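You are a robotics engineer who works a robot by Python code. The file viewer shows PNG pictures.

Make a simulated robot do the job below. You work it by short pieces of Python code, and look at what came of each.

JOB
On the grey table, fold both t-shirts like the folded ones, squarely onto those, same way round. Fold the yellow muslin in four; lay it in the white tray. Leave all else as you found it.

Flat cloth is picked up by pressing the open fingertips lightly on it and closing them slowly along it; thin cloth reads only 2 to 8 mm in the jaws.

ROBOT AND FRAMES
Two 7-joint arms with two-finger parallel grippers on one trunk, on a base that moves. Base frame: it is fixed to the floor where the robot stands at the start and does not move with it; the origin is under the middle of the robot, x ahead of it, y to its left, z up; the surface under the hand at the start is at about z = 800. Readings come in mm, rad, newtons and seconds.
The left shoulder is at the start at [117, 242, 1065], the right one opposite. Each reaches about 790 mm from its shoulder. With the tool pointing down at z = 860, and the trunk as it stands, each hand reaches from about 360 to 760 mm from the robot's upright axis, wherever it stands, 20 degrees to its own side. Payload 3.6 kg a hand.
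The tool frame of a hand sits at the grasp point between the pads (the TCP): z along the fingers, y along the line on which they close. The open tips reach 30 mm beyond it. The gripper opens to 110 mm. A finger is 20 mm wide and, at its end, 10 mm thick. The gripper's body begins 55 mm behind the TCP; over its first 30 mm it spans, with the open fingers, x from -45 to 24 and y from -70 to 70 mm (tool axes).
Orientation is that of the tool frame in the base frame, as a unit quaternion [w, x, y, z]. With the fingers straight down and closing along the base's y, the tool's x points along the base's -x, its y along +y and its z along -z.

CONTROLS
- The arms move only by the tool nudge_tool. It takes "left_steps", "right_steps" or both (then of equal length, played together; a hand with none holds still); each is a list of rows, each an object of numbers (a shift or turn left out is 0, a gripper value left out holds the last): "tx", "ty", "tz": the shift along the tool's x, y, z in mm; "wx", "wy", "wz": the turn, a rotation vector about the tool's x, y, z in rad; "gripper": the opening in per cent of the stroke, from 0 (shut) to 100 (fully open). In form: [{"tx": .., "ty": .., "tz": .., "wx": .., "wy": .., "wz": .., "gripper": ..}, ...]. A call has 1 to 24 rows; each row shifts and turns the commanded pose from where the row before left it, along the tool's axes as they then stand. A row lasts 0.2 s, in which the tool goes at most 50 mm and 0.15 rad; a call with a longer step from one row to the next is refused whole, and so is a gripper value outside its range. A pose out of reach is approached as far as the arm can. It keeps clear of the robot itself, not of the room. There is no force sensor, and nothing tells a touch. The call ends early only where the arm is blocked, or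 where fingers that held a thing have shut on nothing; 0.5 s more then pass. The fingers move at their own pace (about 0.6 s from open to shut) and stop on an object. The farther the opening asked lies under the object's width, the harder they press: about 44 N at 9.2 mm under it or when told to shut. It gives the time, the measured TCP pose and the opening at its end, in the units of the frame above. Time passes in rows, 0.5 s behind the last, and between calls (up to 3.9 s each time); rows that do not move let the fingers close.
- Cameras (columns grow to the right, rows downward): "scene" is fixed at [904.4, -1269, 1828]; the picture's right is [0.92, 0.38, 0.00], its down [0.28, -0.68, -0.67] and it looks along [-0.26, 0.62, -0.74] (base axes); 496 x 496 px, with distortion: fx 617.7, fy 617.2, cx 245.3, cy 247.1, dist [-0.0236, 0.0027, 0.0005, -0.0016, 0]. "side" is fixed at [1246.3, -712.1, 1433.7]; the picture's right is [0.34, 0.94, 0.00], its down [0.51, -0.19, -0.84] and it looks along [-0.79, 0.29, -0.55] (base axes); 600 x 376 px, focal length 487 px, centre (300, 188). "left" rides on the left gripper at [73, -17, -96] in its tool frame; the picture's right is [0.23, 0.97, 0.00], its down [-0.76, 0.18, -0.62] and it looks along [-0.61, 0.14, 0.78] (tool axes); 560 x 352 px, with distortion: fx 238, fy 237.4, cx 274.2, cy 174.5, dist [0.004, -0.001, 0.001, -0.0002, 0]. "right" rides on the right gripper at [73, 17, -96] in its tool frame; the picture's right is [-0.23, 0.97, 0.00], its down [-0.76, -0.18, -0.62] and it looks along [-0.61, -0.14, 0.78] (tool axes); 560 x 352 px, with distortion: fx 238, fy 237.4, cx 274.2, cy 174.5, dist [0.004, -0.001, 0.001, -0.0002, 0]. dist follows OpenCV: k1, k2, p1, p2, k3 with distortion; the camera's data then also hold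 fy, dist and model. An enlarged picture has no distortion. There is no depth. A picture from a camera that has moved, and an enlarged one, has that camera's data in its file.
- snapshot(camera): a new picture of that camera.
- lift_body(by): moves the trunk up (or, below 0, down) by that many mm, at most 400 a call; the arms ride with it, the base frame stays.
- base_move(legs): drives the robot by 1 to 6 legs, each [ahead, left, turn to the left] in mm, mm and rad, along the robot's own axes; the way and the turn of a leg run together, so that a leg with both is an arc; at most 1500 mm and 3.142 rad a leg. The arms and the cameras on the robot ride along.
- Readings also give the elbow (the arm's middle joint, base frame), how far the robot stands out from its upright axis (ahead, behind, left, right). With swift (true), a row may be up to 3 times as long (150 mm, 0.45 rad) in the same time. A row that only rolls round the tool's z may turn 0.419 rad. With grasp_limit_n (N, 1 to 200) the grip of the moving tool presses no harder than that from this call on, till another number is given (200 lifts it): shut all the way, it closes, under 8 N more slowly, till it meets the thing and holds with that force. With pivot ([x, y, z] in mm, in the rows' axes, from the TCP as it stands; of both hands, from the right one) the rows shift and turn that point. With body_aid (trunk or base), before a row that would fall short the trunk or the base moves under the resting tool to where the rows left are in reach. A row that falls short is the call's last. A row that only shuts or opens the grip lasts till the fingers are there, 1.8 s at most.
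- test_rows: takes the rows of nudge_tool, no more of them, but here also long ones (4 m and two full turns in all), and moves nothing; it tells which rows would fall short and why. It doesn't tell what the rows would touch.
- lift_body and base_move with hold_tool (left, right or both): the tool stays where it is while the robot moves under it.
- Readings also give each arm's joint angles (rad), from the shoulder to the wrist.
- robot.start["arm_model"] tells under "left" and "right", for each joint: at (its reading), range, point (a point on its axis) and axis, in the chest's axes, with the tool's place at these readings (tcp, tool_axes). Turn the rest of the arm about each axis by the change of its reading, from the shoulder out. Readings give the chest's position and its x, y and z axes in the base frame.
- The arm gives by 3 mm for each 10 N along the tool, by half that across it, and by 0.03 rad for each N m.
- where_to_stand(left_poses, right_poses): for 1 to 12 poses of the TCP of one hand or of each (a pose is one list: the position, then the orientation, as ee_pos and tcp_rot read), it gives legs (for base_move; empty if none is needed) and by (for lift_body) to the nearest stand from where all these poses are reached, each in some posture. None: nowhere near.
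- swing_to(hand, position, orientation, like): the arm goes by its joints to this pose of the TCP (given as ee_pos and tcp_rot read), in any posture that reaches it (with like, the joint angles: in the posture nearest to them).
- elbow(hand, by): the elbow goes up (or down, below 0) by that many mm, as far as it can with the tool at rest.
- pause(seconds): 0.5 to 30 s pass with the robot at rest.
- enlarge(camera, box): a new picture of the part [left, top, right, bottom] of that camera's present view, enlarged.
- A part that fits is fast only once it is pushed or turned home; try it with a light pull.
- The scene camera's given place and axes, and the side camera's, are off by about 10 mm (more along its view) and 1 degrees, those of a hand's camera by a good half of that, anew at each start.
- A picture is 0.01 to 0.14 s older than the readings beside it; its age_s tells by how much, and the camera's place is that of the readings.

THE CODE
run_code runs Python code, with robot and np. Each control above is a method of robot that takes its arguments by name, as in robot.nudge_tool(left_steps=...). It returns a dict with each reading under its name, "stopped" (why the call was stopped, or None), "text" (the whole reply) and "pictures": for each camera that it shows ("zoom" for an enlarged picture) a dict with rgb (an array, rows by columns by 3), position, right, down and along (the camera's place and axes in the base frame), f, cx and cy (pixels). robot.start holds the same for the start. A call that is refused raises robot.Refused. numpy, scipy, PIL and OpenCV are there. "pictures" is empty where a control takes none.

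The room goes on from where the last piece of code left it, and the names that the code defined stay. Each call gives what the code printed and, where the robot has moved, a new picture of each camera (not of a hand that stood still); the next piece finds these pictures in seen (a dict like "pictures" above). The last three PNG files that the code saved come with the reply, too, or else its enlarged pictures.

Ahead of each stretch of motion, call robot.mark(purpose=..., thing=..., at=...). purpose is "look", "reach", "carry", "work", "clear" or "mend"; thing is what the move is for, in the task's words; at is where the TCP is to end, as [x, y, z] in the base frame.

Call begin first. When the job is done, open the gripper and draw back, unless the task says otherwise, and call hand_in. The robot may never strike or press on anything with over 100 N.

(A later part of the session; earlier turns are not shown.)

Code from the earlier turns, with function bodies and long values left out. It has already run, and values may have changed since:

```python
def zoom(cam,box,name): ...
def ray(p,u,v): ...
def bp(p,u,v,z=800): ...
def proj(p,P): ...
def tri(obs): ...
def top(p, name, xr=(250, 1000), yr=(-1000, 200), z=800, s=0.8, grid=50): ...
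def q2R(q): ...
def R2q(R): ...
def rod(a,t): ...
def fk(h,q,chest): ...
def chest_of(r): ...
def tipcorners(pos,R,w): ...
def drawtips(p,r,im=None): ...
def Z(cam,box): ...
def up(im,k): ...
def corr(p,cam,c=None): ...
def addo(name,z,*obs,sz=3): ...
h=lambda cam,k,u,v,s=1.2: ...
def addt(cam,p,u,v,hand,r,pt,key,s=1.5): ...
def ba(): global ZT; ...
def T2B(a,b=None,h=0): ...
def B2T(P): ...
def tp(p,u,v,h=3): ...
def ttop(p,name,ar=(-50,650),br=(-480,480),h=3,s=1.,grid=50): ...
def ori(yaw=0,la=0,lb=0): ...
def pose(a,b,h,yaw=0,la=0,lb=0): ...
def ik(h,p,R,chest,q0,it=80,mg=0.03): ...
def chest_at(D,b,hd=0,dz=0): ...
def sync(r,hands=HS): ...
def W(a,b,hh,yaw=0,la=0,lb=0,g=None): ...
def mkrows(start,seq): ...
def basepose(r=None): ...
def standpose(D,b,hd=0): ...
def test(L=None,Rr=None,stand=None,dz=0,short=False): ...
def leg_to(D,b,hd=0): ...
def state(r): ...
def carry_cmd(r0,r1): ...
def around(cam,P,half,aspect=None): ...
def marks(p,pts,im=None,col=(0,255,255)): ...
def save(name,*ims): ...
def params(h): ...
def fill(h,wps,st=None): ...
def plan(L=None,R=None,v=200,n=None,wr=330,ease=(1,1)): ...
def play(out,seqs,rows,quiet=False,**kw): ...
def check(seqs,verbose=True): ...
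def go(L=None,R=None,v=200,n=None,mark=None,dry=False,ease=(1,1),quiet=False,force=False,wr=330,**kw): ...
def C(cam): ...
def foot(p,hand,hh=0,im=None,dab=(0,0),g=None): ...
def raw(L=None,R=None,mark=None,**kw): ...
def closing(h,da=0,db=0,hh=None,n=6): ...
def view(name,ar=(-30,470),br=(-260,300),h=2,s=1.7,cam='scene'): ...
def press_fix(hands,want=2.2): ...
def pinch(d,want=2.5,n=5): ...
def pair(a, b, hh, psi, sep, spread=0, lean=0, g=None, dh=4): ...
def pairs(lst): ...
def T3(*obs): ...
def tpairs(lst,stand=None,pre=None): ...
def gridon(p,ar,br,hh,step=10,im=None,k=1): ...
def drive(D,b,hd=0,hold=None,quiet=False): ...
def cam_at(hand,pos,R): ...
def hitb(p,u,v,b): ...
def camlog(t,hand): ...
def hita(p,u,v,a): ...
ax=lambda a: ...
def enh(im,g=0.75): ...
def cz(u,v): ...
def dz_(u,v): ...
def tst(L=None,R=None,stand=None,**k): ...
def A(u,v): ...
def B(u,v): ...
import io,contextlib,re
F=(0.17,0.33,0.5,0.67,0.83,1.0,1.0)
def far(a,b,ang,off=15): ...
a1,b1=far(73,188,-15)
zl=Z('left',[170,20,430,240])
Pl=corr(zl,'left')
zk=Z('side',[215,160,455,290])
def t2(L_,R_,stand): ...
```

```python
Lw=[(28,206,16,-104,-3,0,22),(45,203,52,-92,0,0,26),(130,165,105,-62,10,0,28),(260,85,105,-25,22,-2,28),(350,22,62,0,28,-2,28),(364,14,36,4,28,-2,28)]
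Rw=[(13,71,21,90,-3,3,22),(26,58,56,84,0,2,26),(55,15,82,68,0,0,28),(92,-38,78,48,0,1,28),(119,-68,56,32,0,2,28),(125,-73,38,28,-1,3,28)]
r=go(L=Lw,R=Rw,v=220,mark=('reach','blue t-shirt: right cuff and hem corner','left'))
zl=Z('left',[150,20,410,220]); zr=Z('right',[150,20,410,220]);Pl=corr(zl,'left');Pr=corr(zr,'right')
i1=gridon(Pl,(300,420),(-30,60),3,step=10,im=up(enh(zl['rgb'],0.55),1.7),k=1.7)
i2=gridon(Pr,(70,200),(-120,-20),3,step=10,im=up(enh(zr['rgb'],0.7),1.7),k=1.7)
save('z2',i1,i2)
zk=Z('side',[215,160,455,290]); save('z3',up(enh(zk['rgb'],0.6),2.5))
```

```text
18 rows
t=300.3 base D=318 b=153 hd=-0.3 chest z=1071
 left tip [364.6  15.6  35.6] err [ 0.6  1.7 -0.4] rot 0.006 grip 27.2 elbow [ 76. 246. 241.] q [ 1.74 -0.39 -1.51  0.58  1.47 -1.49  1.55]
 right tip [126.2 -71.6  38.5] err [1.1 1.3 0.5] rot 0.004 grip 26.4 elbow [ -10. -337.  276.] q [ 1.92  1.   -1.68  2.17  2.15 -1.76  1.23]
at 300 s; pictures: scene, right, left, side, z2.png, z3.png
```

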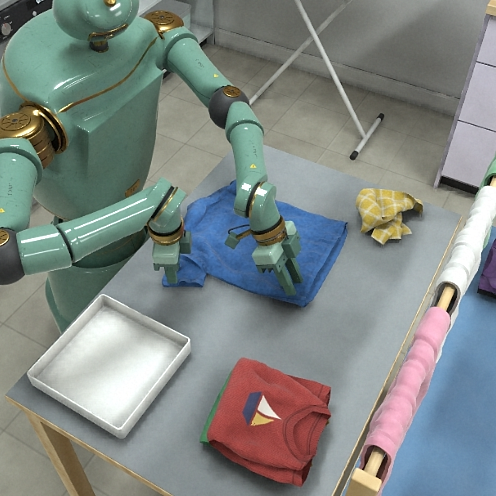

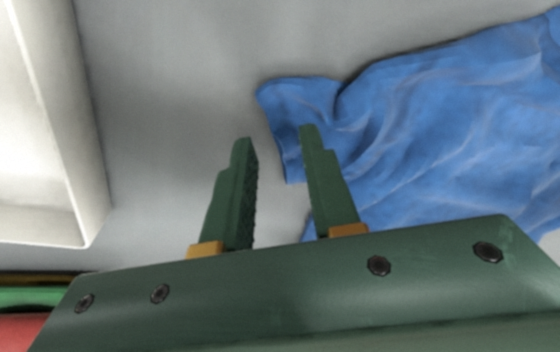

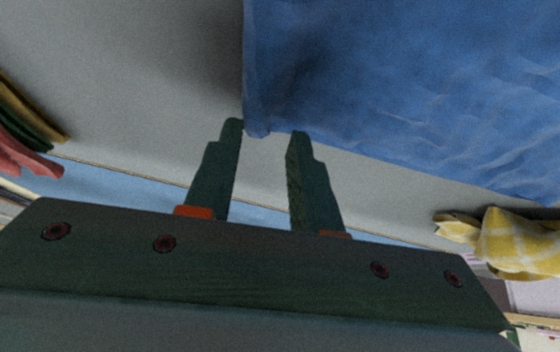

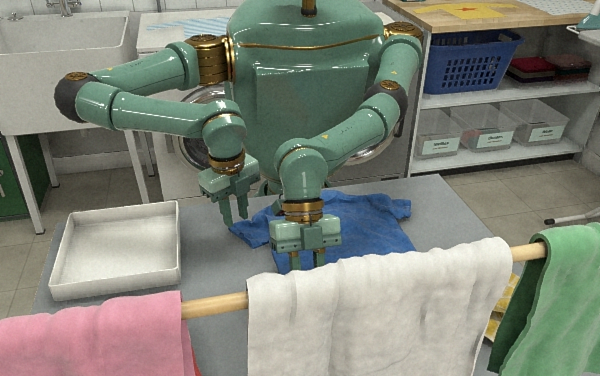

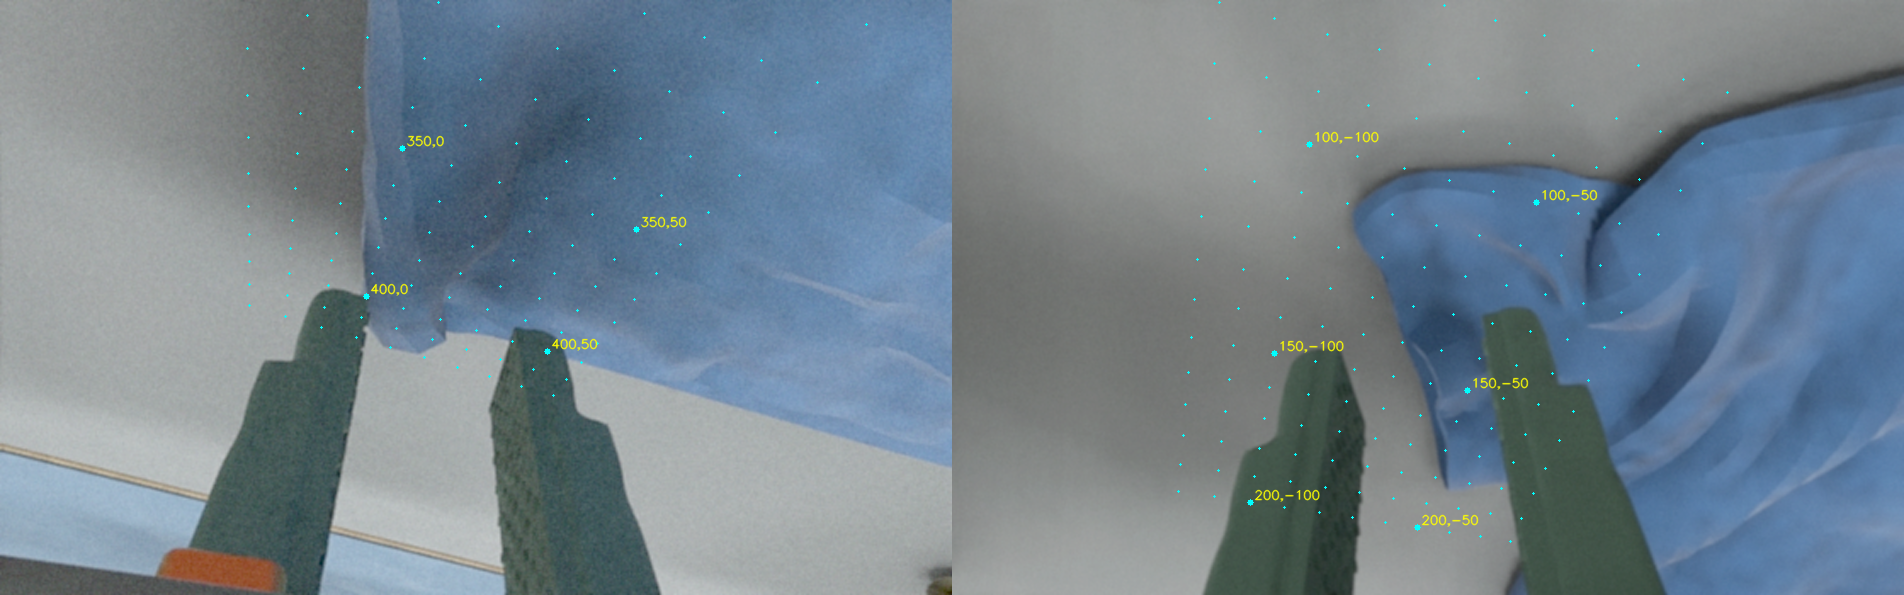

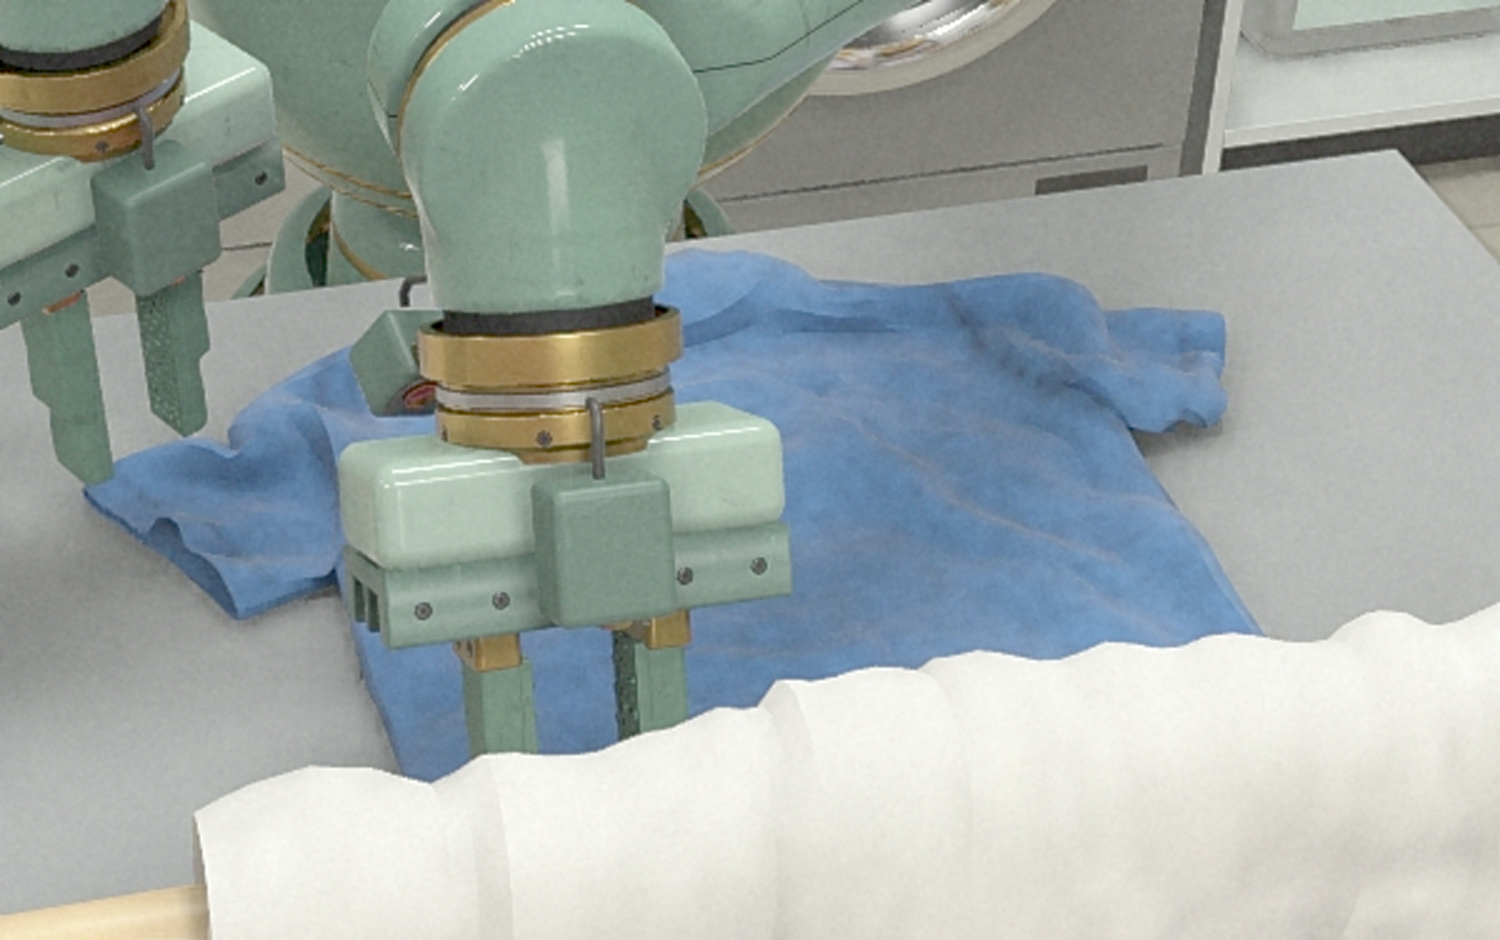

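```python
r=go(L=[(366,6,20,5,31,-2,28),(367,4,0,5,31,-2,28)],R=[(122,-72,20,32,-1,3,28),(121,-71,2,33,-1.5,2.5,28)],v=80,mark=('reach','blue t-shirt: right cuff and hem corner','left'))
zl=Z('left',[170,40,390,200]); zr=Z('right',[170,40,390,200])
save('z2',up(enh(zl['rgb'],0.55),1.6),up(enh(zr['rgb'],0.7),1.6))
```

```text
test: 5 rows; left hand would fall short: row 4 (row 4: joint 2 at its end (1 is at the shoulder); short by 9.0 mm and 0.0 rad; the last pose is in reach with the trunk moved by -100.0 mm; with body_aid the robot looks for a place from which the rows are in reach)
Traceback (most recent call last):
  File "code156", line 1, in <module>
    r=go(L=[(366,6,20,5,31,-2,28),(367,4,0,5,31,-2,28)],R=[(122,-72,20,32,-1,3,28),(121,-71,2,33,-1.5,2.5,28)],v=80,mark=('reach','blue t-shirt: right cuff and hem corner','left'))
  File "code16", line 55, in go
    if not ok and not force: raise RuntimeError('not in reach')
                             ^^^^^^^^^^^^^^^^^^^^^^^^^^^^^^^^^^
RuntimeError: not in reach
at 300 s; pictures: scene, side
```

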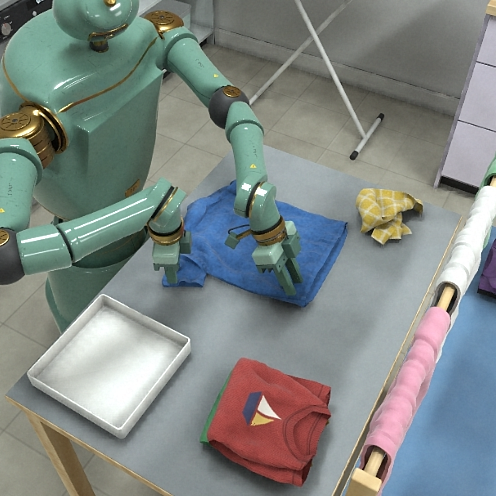

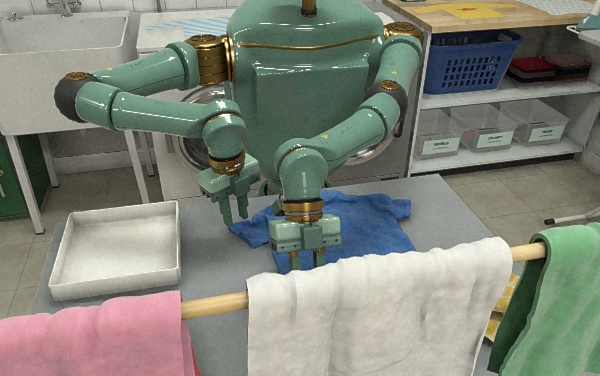

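```python
Lw=[(364,7,20,-6,31,-5,28),(364,4,0,-9,32,-6.5,28)]; Rw=[(122,-72,20,32,-1,3,28),(121,-71,2,33,-1.5,2.5,28)]
r=go(L=Lw,R=Rw,v=80,mark=('reach','blue t-shirt: right cuff and hem corner','left'))
zl=Z('left',[170,40,390,200]); zr=Z('right',[170,40,390,200])
save('z2',up(enh(zl['rgb'],0.55),1.6),up(enh(zr['rgb'],0.7),1.6))
```

```text
7 rows
t=302.2 base D=318 b=153 hd=-0.3 chest z=1071
 left tip [363.9   6.    5.6] err [-0.3  1.8  5.5] rot 0.009 grip 27.2 elbow [ 81. 265. 219.] q [ 1.68 -0.33 -1.57  0.72  1.32 -1.34  1.41]
 right tip [121.4 -69.9   3.7] err [0.4 1.1 1.7] rot 0.005 grip 26.4 elbow [  -6. -335.  258.] q [ 1.82  0.98 -1.69  2.17  2.05 -1.72  1.13]
at 302 s; pictures: scene, right, left, side, z2.png
```

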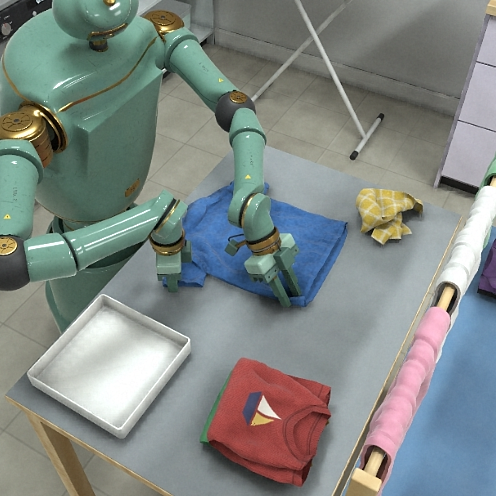

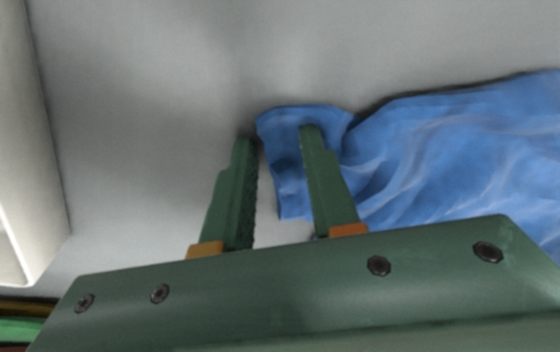

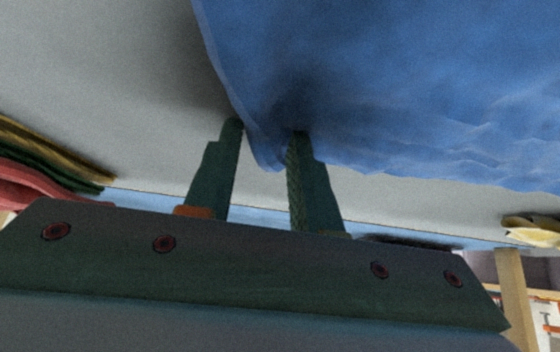

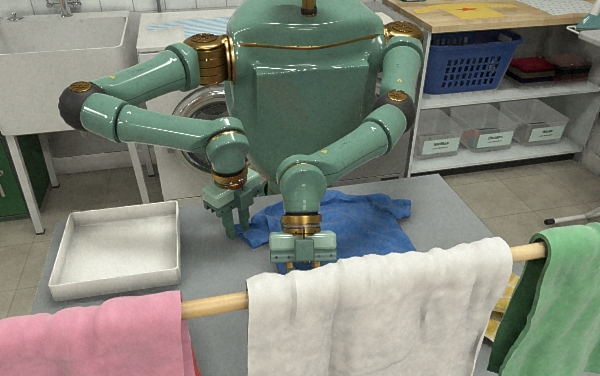

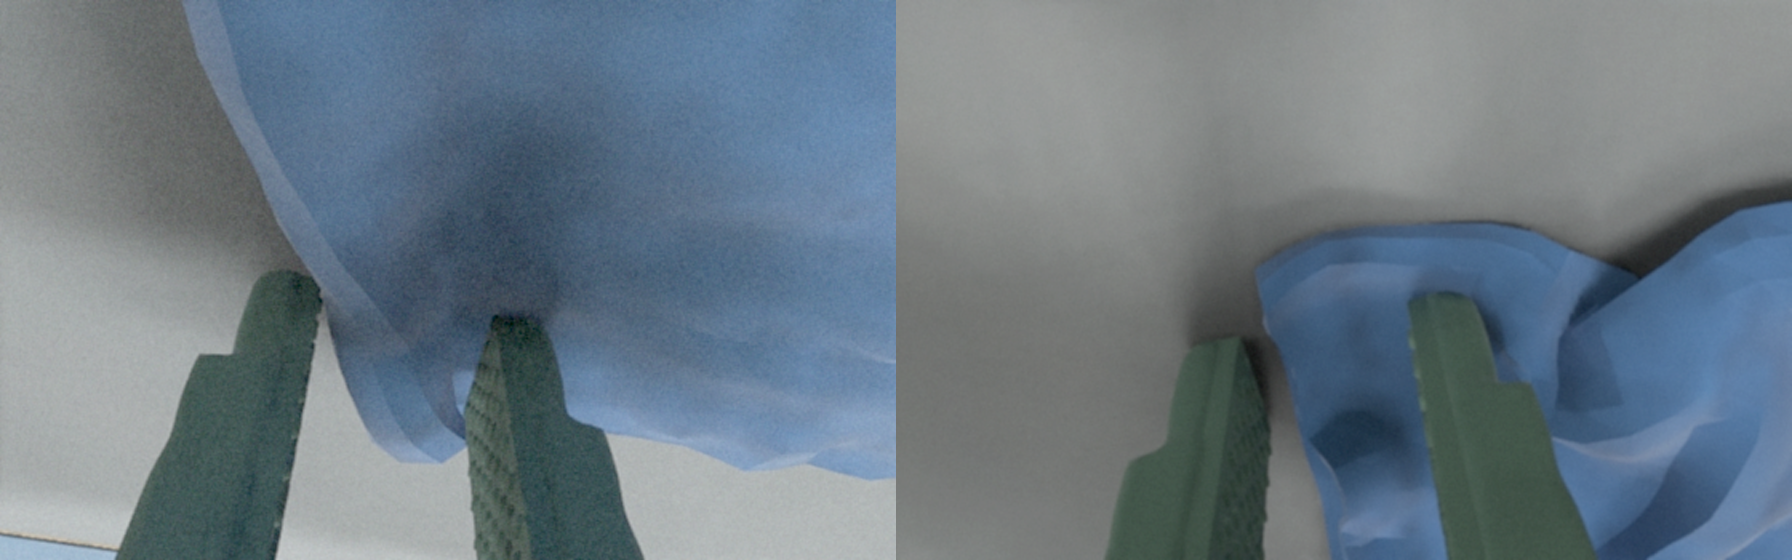

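```python
r=raw(L=[(364+1.5*f,4+10*f,2.8,-9,32,-6.5,28*(1-f)) for f in F],R=[(121-4.5*f,-71+7*f,1.3,33,-1.5,2.5,28*(1-f)) for f in F],mark=('reach','blue t-shirt: right cuff and hem corner','left'))
th=np.radians([20,45,70,95,120,145,168]); ff=th/th[-1]
def arc(a0,b0,a1,b1,h0,h1,k=0.85):
    R_=abs(b1-b0)/(1-np.cos(th[-1])); s=(1-np.cos(th))/(1-np.cos(th[-1]))
    return a0+(a1-a0)*s, b0+(b1-b0)*s, h0+(h1-h0-k*R_*np.sin(th[-1]))*ff+k*R_*np.sin(th)
La,Lb,Lh=arc(365.5,14,358,118,5,22); Ra,Rb,Rh=arc(116.5,-64,108,166,4,26,0.8)
Lw=[(La[i],Lb[i],Lh[i],-9+13*ff[i],32-6*ff[i],-6.5+6.5*ff[i],0) for i in range(7)]
Rw=[(Ra[i],Rb[i],Rh[i],33-48*ff[i],0,3+27*ff[i],0) for i in range(7)]
if min(r['left_gripper_width'],r['right_gripper_width'])>1:
    r=go(L=Lw,R=Rw,v=130,mark=('work','blue t-shirt: fold the right side over','right'))
zm=Z('scene',[150,160,370,330]); save('z1',up(enh(zm['rgb'],0.7),2.2))
zl=Z('left',[120,0,440,220]); zr=Z('right',[120,0,440,220])
save('z2',up(enh(zl['rgb'],0.55),1.6),up(enh(zr['rgb'],0.7),1.6))
```

```text
7 rows
t=303.9 base D=318 b=153 hd=-0.3 chest z=1071
 left tip [365.3  13.7   5.6] err [-0.2 -0.1  2.7] rot 0.008 grip 2.4 elbow [ 87. 279. 218.] q [ 1.68 -0.28 -1.56  0.79  1.33 -1.35  1.42]
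 right tip [117.4 -64.1   4.2] err [ 0.8 -0.2  2.9] rot 0.007 grip 2.4 elbow [  -3. -332.  258.] q [ 1.82  0.97 -1.69  2.19  2.04 -1.72  1.16]
15 rows
t=307.3 base D=318 b=153 hd=-0.3 chest z=1070
 left tip [358.7 119.1  20.9] err [ 0.7  1.2 -1.1] rot 0.004 grip 2.4 elbow [110. 367. 230.] q [ 1.73  0.01 -1.54  1.13  1.52 -1.62  1.72]
 right tip [108.6 166.4  26.5] err [0.6 0.2 0.4] rot 0.008 grip 2.4 elbow [  77. -231.  240.] q [ 1.76  0.55 -1.65  2.12  1.76 -1.14  2.13]
at 307 s; pictures: scene, right, left, side, z1.png, z2.png
```

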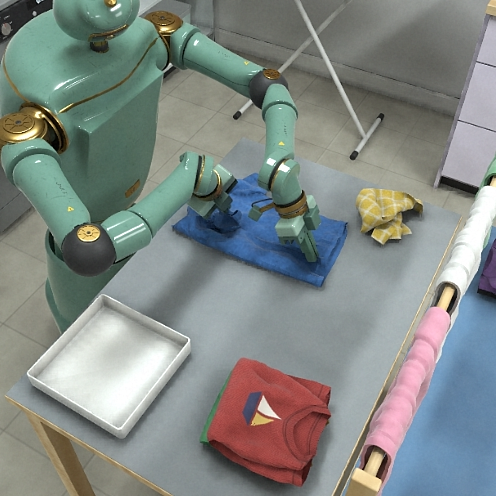

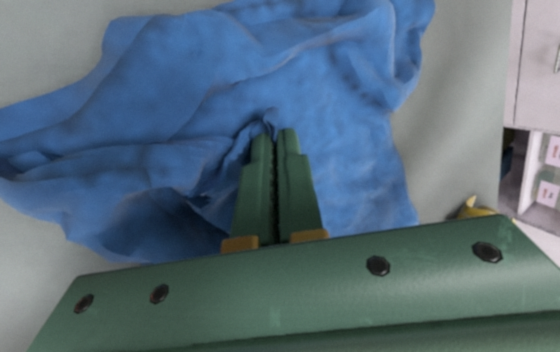

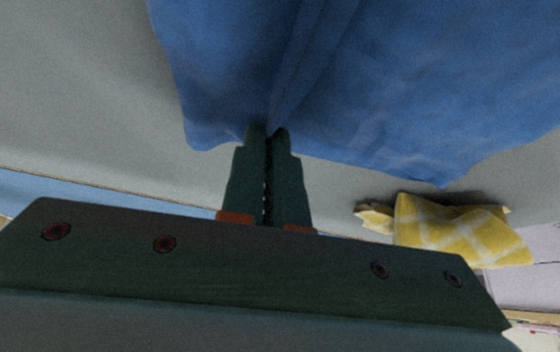

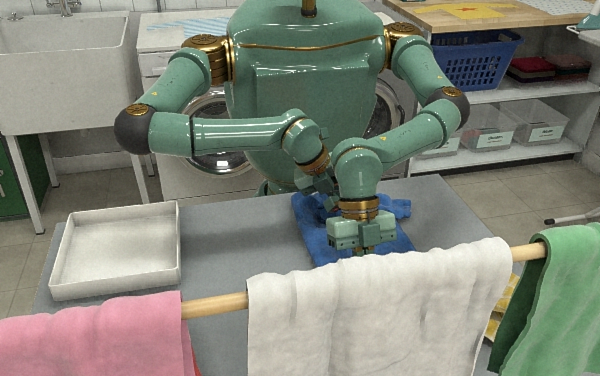

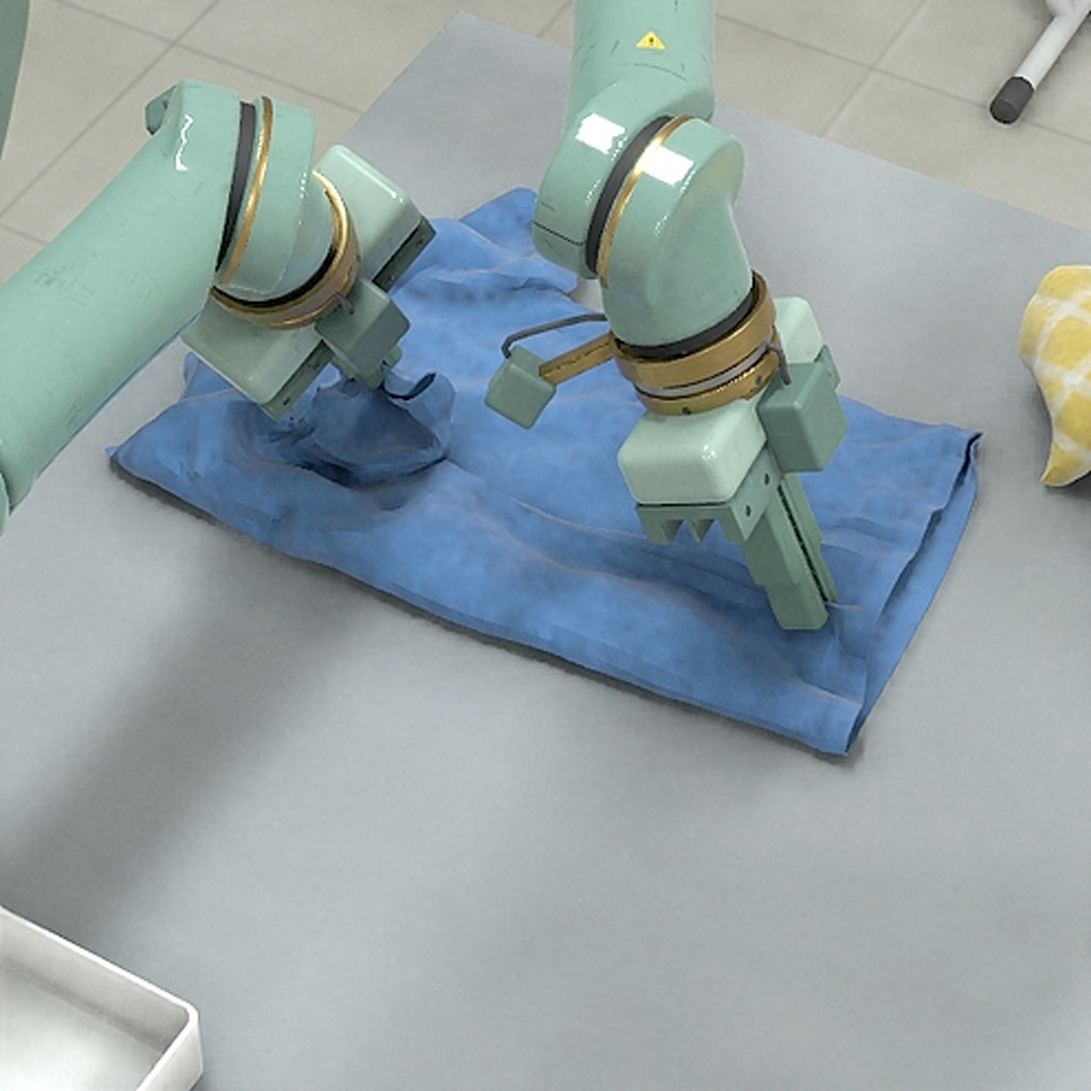

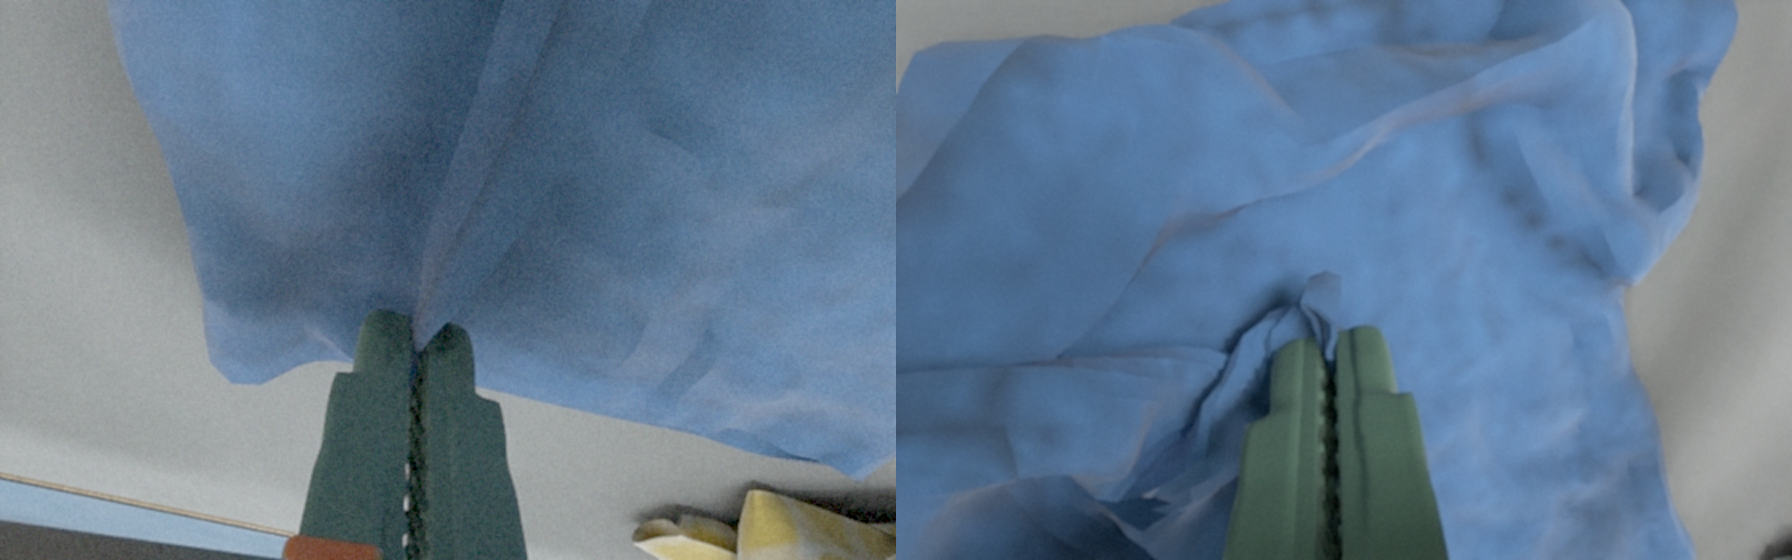

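```python
view('t1',ar=(-30,470),br=(-140,360),s=2,h=4)
zk=Z('side',[265,160,435,270]); save('z3',up(enh(zk['rgb'],0.6),2.2))
```

```text
at 307 s; pictures: t1.png, z3.png
```

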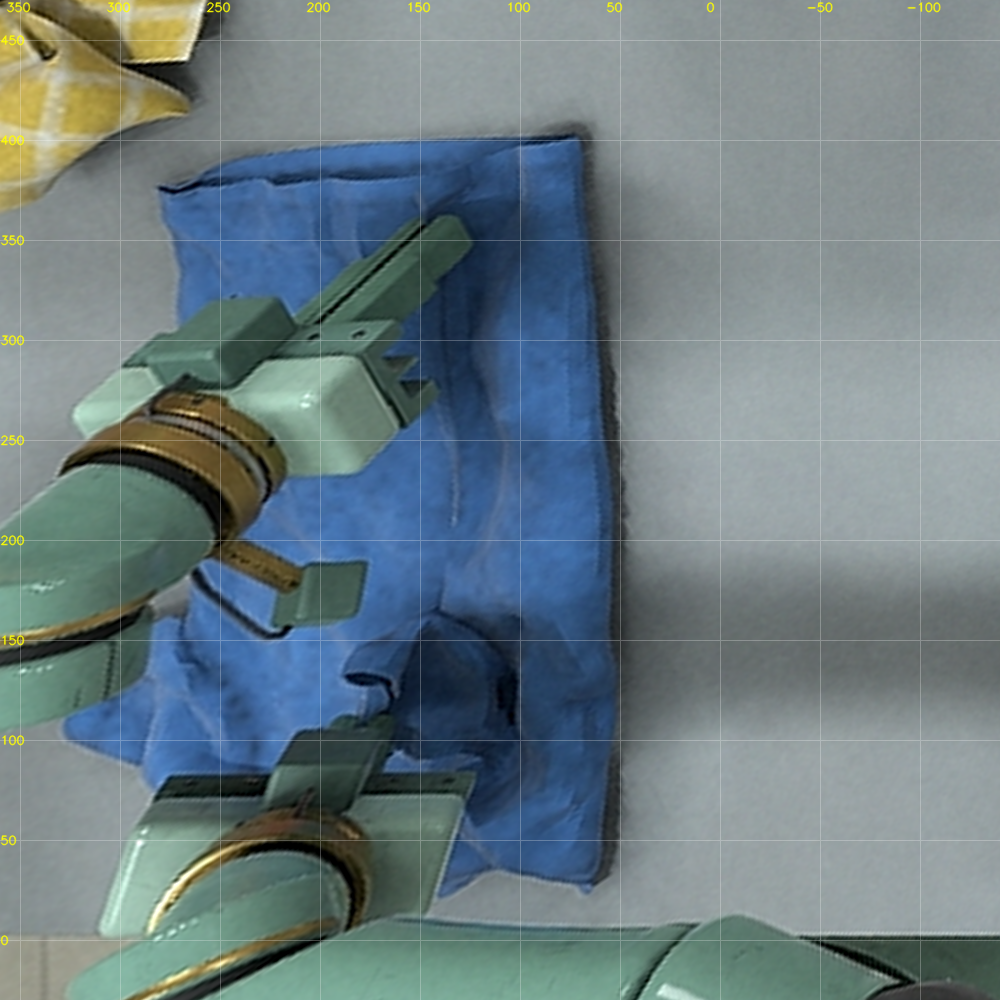

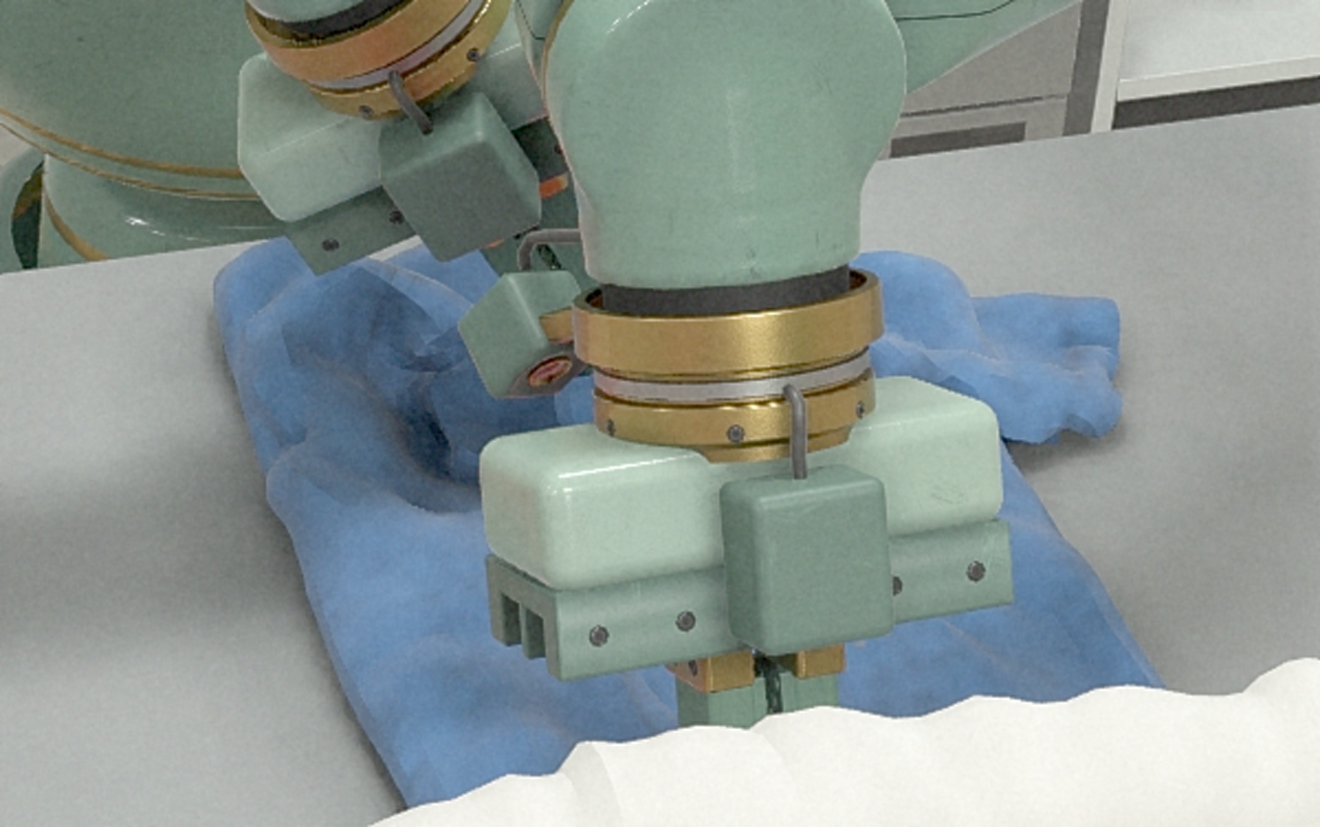

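```python
pr=robot.snapshot(camera='right')['pictures']['right']; Pr=corr(pr,'right')
save('z2',gridon(Pr,(0,200),(30,280),5,step=10,im=up(enh(pr['rgb'],0.7),3),k=3))
zm=Z('scene',[165,200,235,260]); save('z1',up(enh(zm['rgb'],0.7),1.8))
```

```text
at 307 s; pictures: z2.png, z1.png
```

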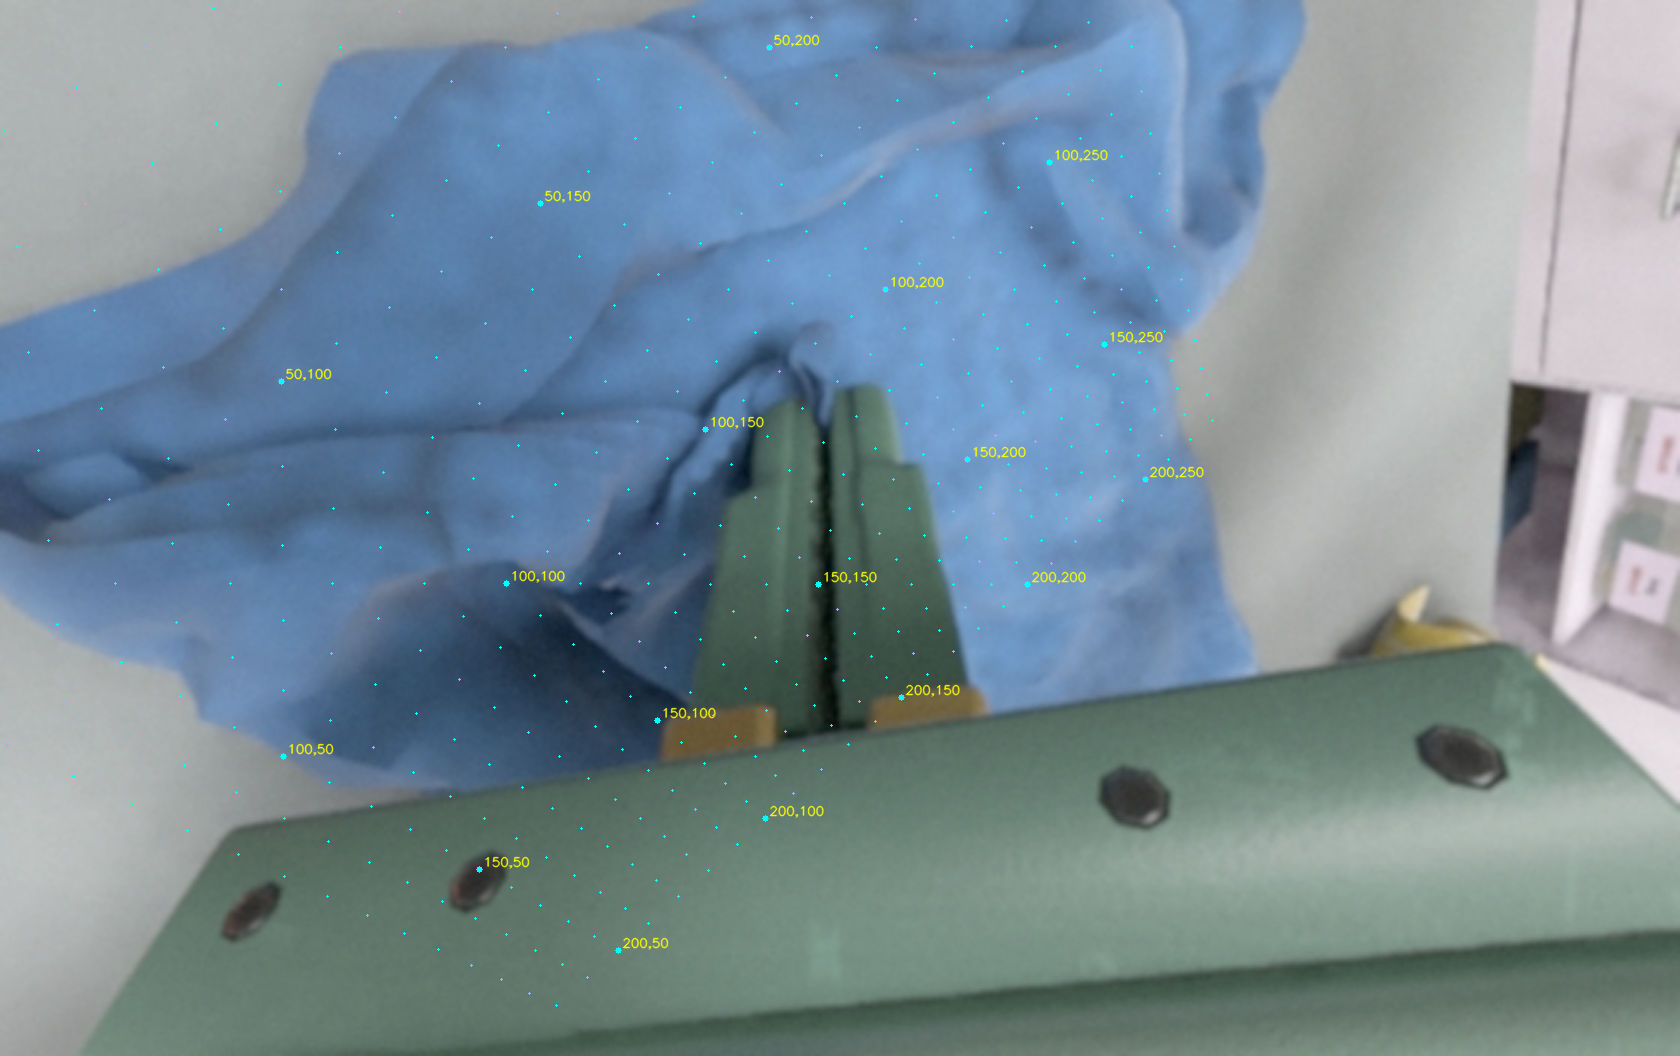

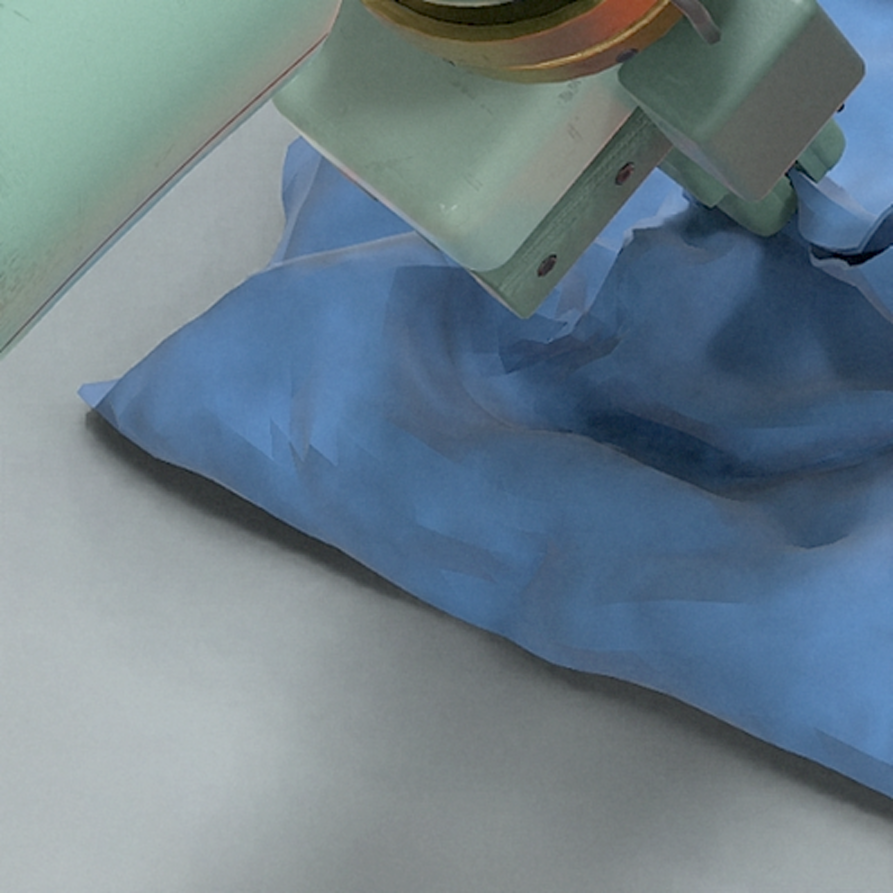

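```python
Lw=[(359,104,38,3,27,-1,0),(361,78,46,0,28,-2,0),(362,55,42,-3,29,-3,0),(362,48,37,-4,29,-4,0),(361,66,42,-1,28,-2,0),(359,90,36,2,27,-1,0),(358,106,19,4,26,0,0)]
Rw=[(106,140,66,-10,0,26,0),(104,85,96,0,0,19,0),(106,25,92,10,0,13,0),(108,0,78,14,0,10,0),(103,50,84,6,0,15,0),(97,112,64,-8,0,24,0),(94,142,24,-18,0,30,0)]
r=go(L=Lw,R=Rw,v=130,mark=('mend','blue t-shirt: right side fold','right'))
zm=Z('scene',[150,160,370,330]); save('z1',up(enh(zm['rgb'],0.7),2.2))
view('t1',ar=(-30,470),br=(-140,360),s=2,h=4)
```

```text
19 rows
t=311.5 base D=318 b=153 hd=-0.3 chest z=1070
 left tip [358.4 107.9  18.7] err [ 0.4  2.  -0.3] rot 0.007 grip 2.4 elbow [109. 356. 229.] q [ 1.73 -0.02 -1.55  1.09  1.52 -1.61  1.72]
 right tip [ 94.1 142.7  23.8] err [ 0.   0.6 -0.2] rot 0.002 grip 2.4 elbow [  64. -255.  240.] q [ 1.76  0.64 -1.66  2.21  1.74 -1.14  2.19]
at 312 s; pictures: scene, right, left, side, z1.png, t1.png
```

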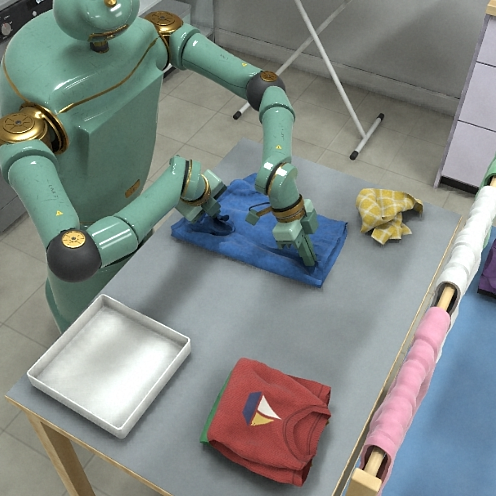

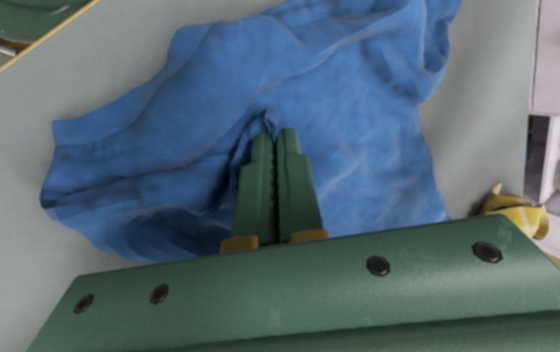

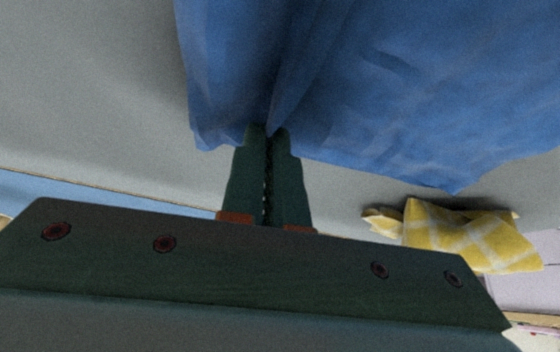

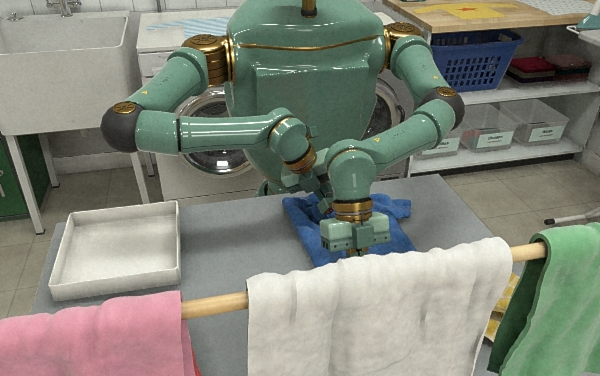

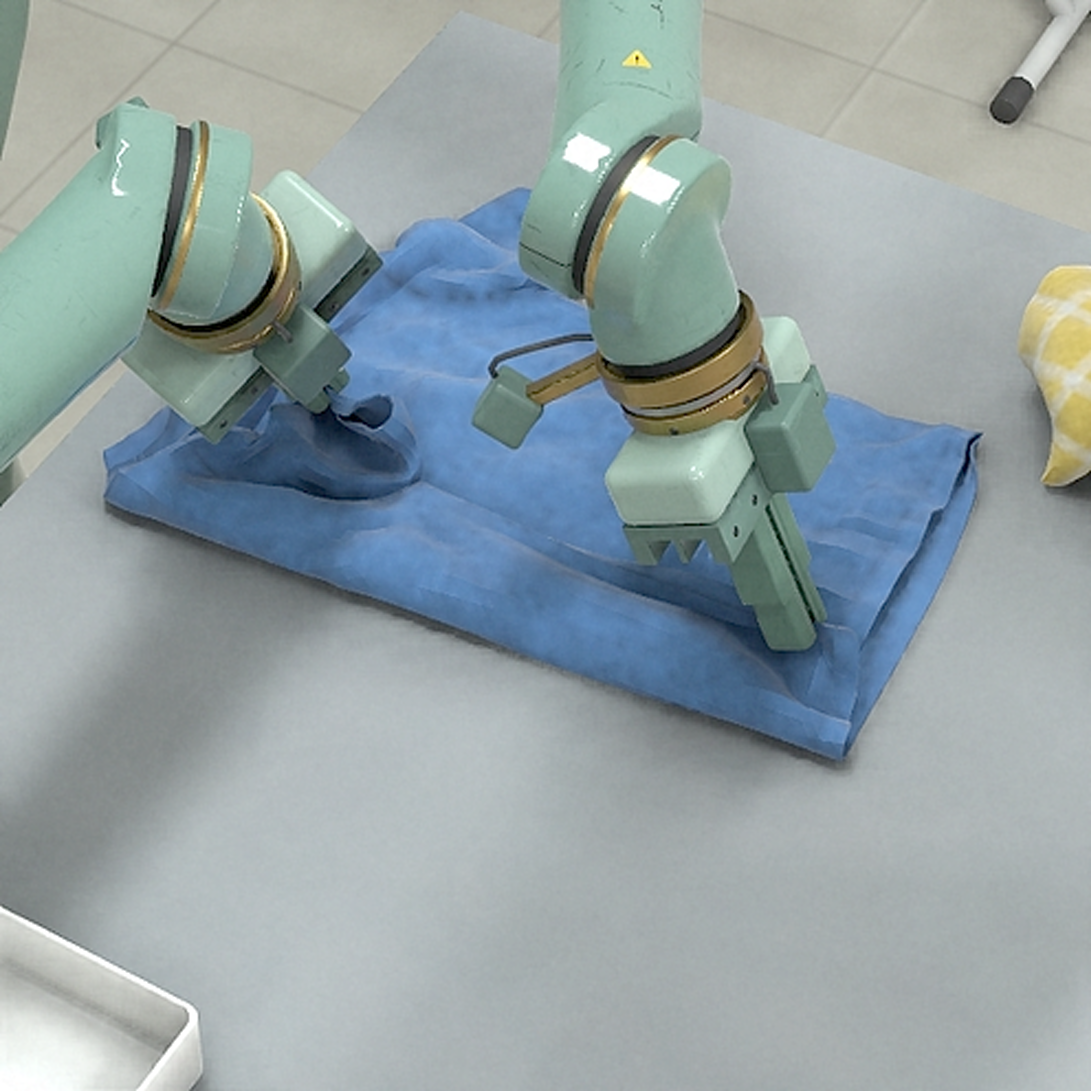

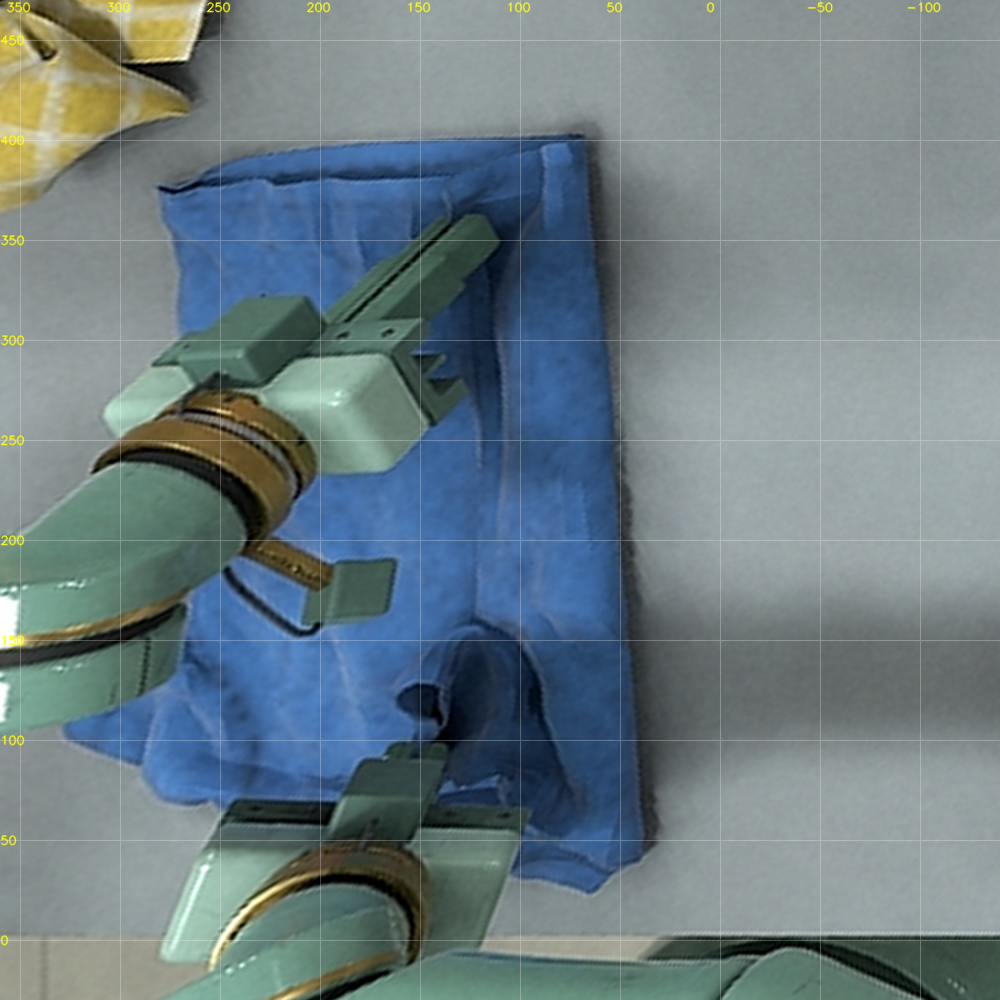

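```python
Lw=[(358,115,17,4,26,0,20),(357,132,30,4,25,0,27),(340,200,85,0,18,0,28),(270,290,115,-8,8,0,28),(180,320,95,-17,2,-1,28),(130,316,62,-22,0,-2,28),(120,314,38,-24,-1,-3,28)]
Rw=[(93,153,22,-18,0,30,20),(95,166,36,-16,0,27,27),(130,130,85,-8,6,15,28),(210,120,115,0,15,6,28),(290,180,105,5,25,4,28),(338,248,66,8,30,6,28),(349,264,40,9,32,6.5,28)]
r=go(L=Lw,R=Rw,v=210,mark=('reach','blue t-shirt: left cuff and hem corner','left'))
zl=Z('left',[150,20,410,220]); zr=Z('right',[150,20,410,220]);Pl=corr(zl,'left');Pr=corr(zr,'right')
i1=gridon(Pl,(70,200),(250,350),3,step=10,im=up(enh(zl['rgb'],0.55),1.7),k=1.7)
i2=gridon(Pr,(290,400),(220,310),3,step=10,im=up(enh(zr['rgb'],0.7),1.7),k=1.7)
save('z2',i1,i2)
view('t1',ar=(-30,470),br=(-140,360),s=2,h=4)
```

```text
13 rows
t=315.3 base D=318 b=153 hd=-0.3 chest z=1070
 left tip [120.1 316.   37. ] err [ 0.   2.2 -1.1] rot 0.007 grip 27.2 elbow [ 31. 603. 246.] q [ 1.75  0.83 -1.49  2.18  2.16 -1.9   1.54]
 right tip [348.9 265.1  39.7] err [-0.2  1.1 -0.4] rot 0.003 grip 27.2 elbow [102. -15. 260.] q [ 1.84 -0.16 -1.72  1.06  1.51 -1.38  1.58]
at 315 s; pictures: scene, right, left, side, z2.png, t1.png
```

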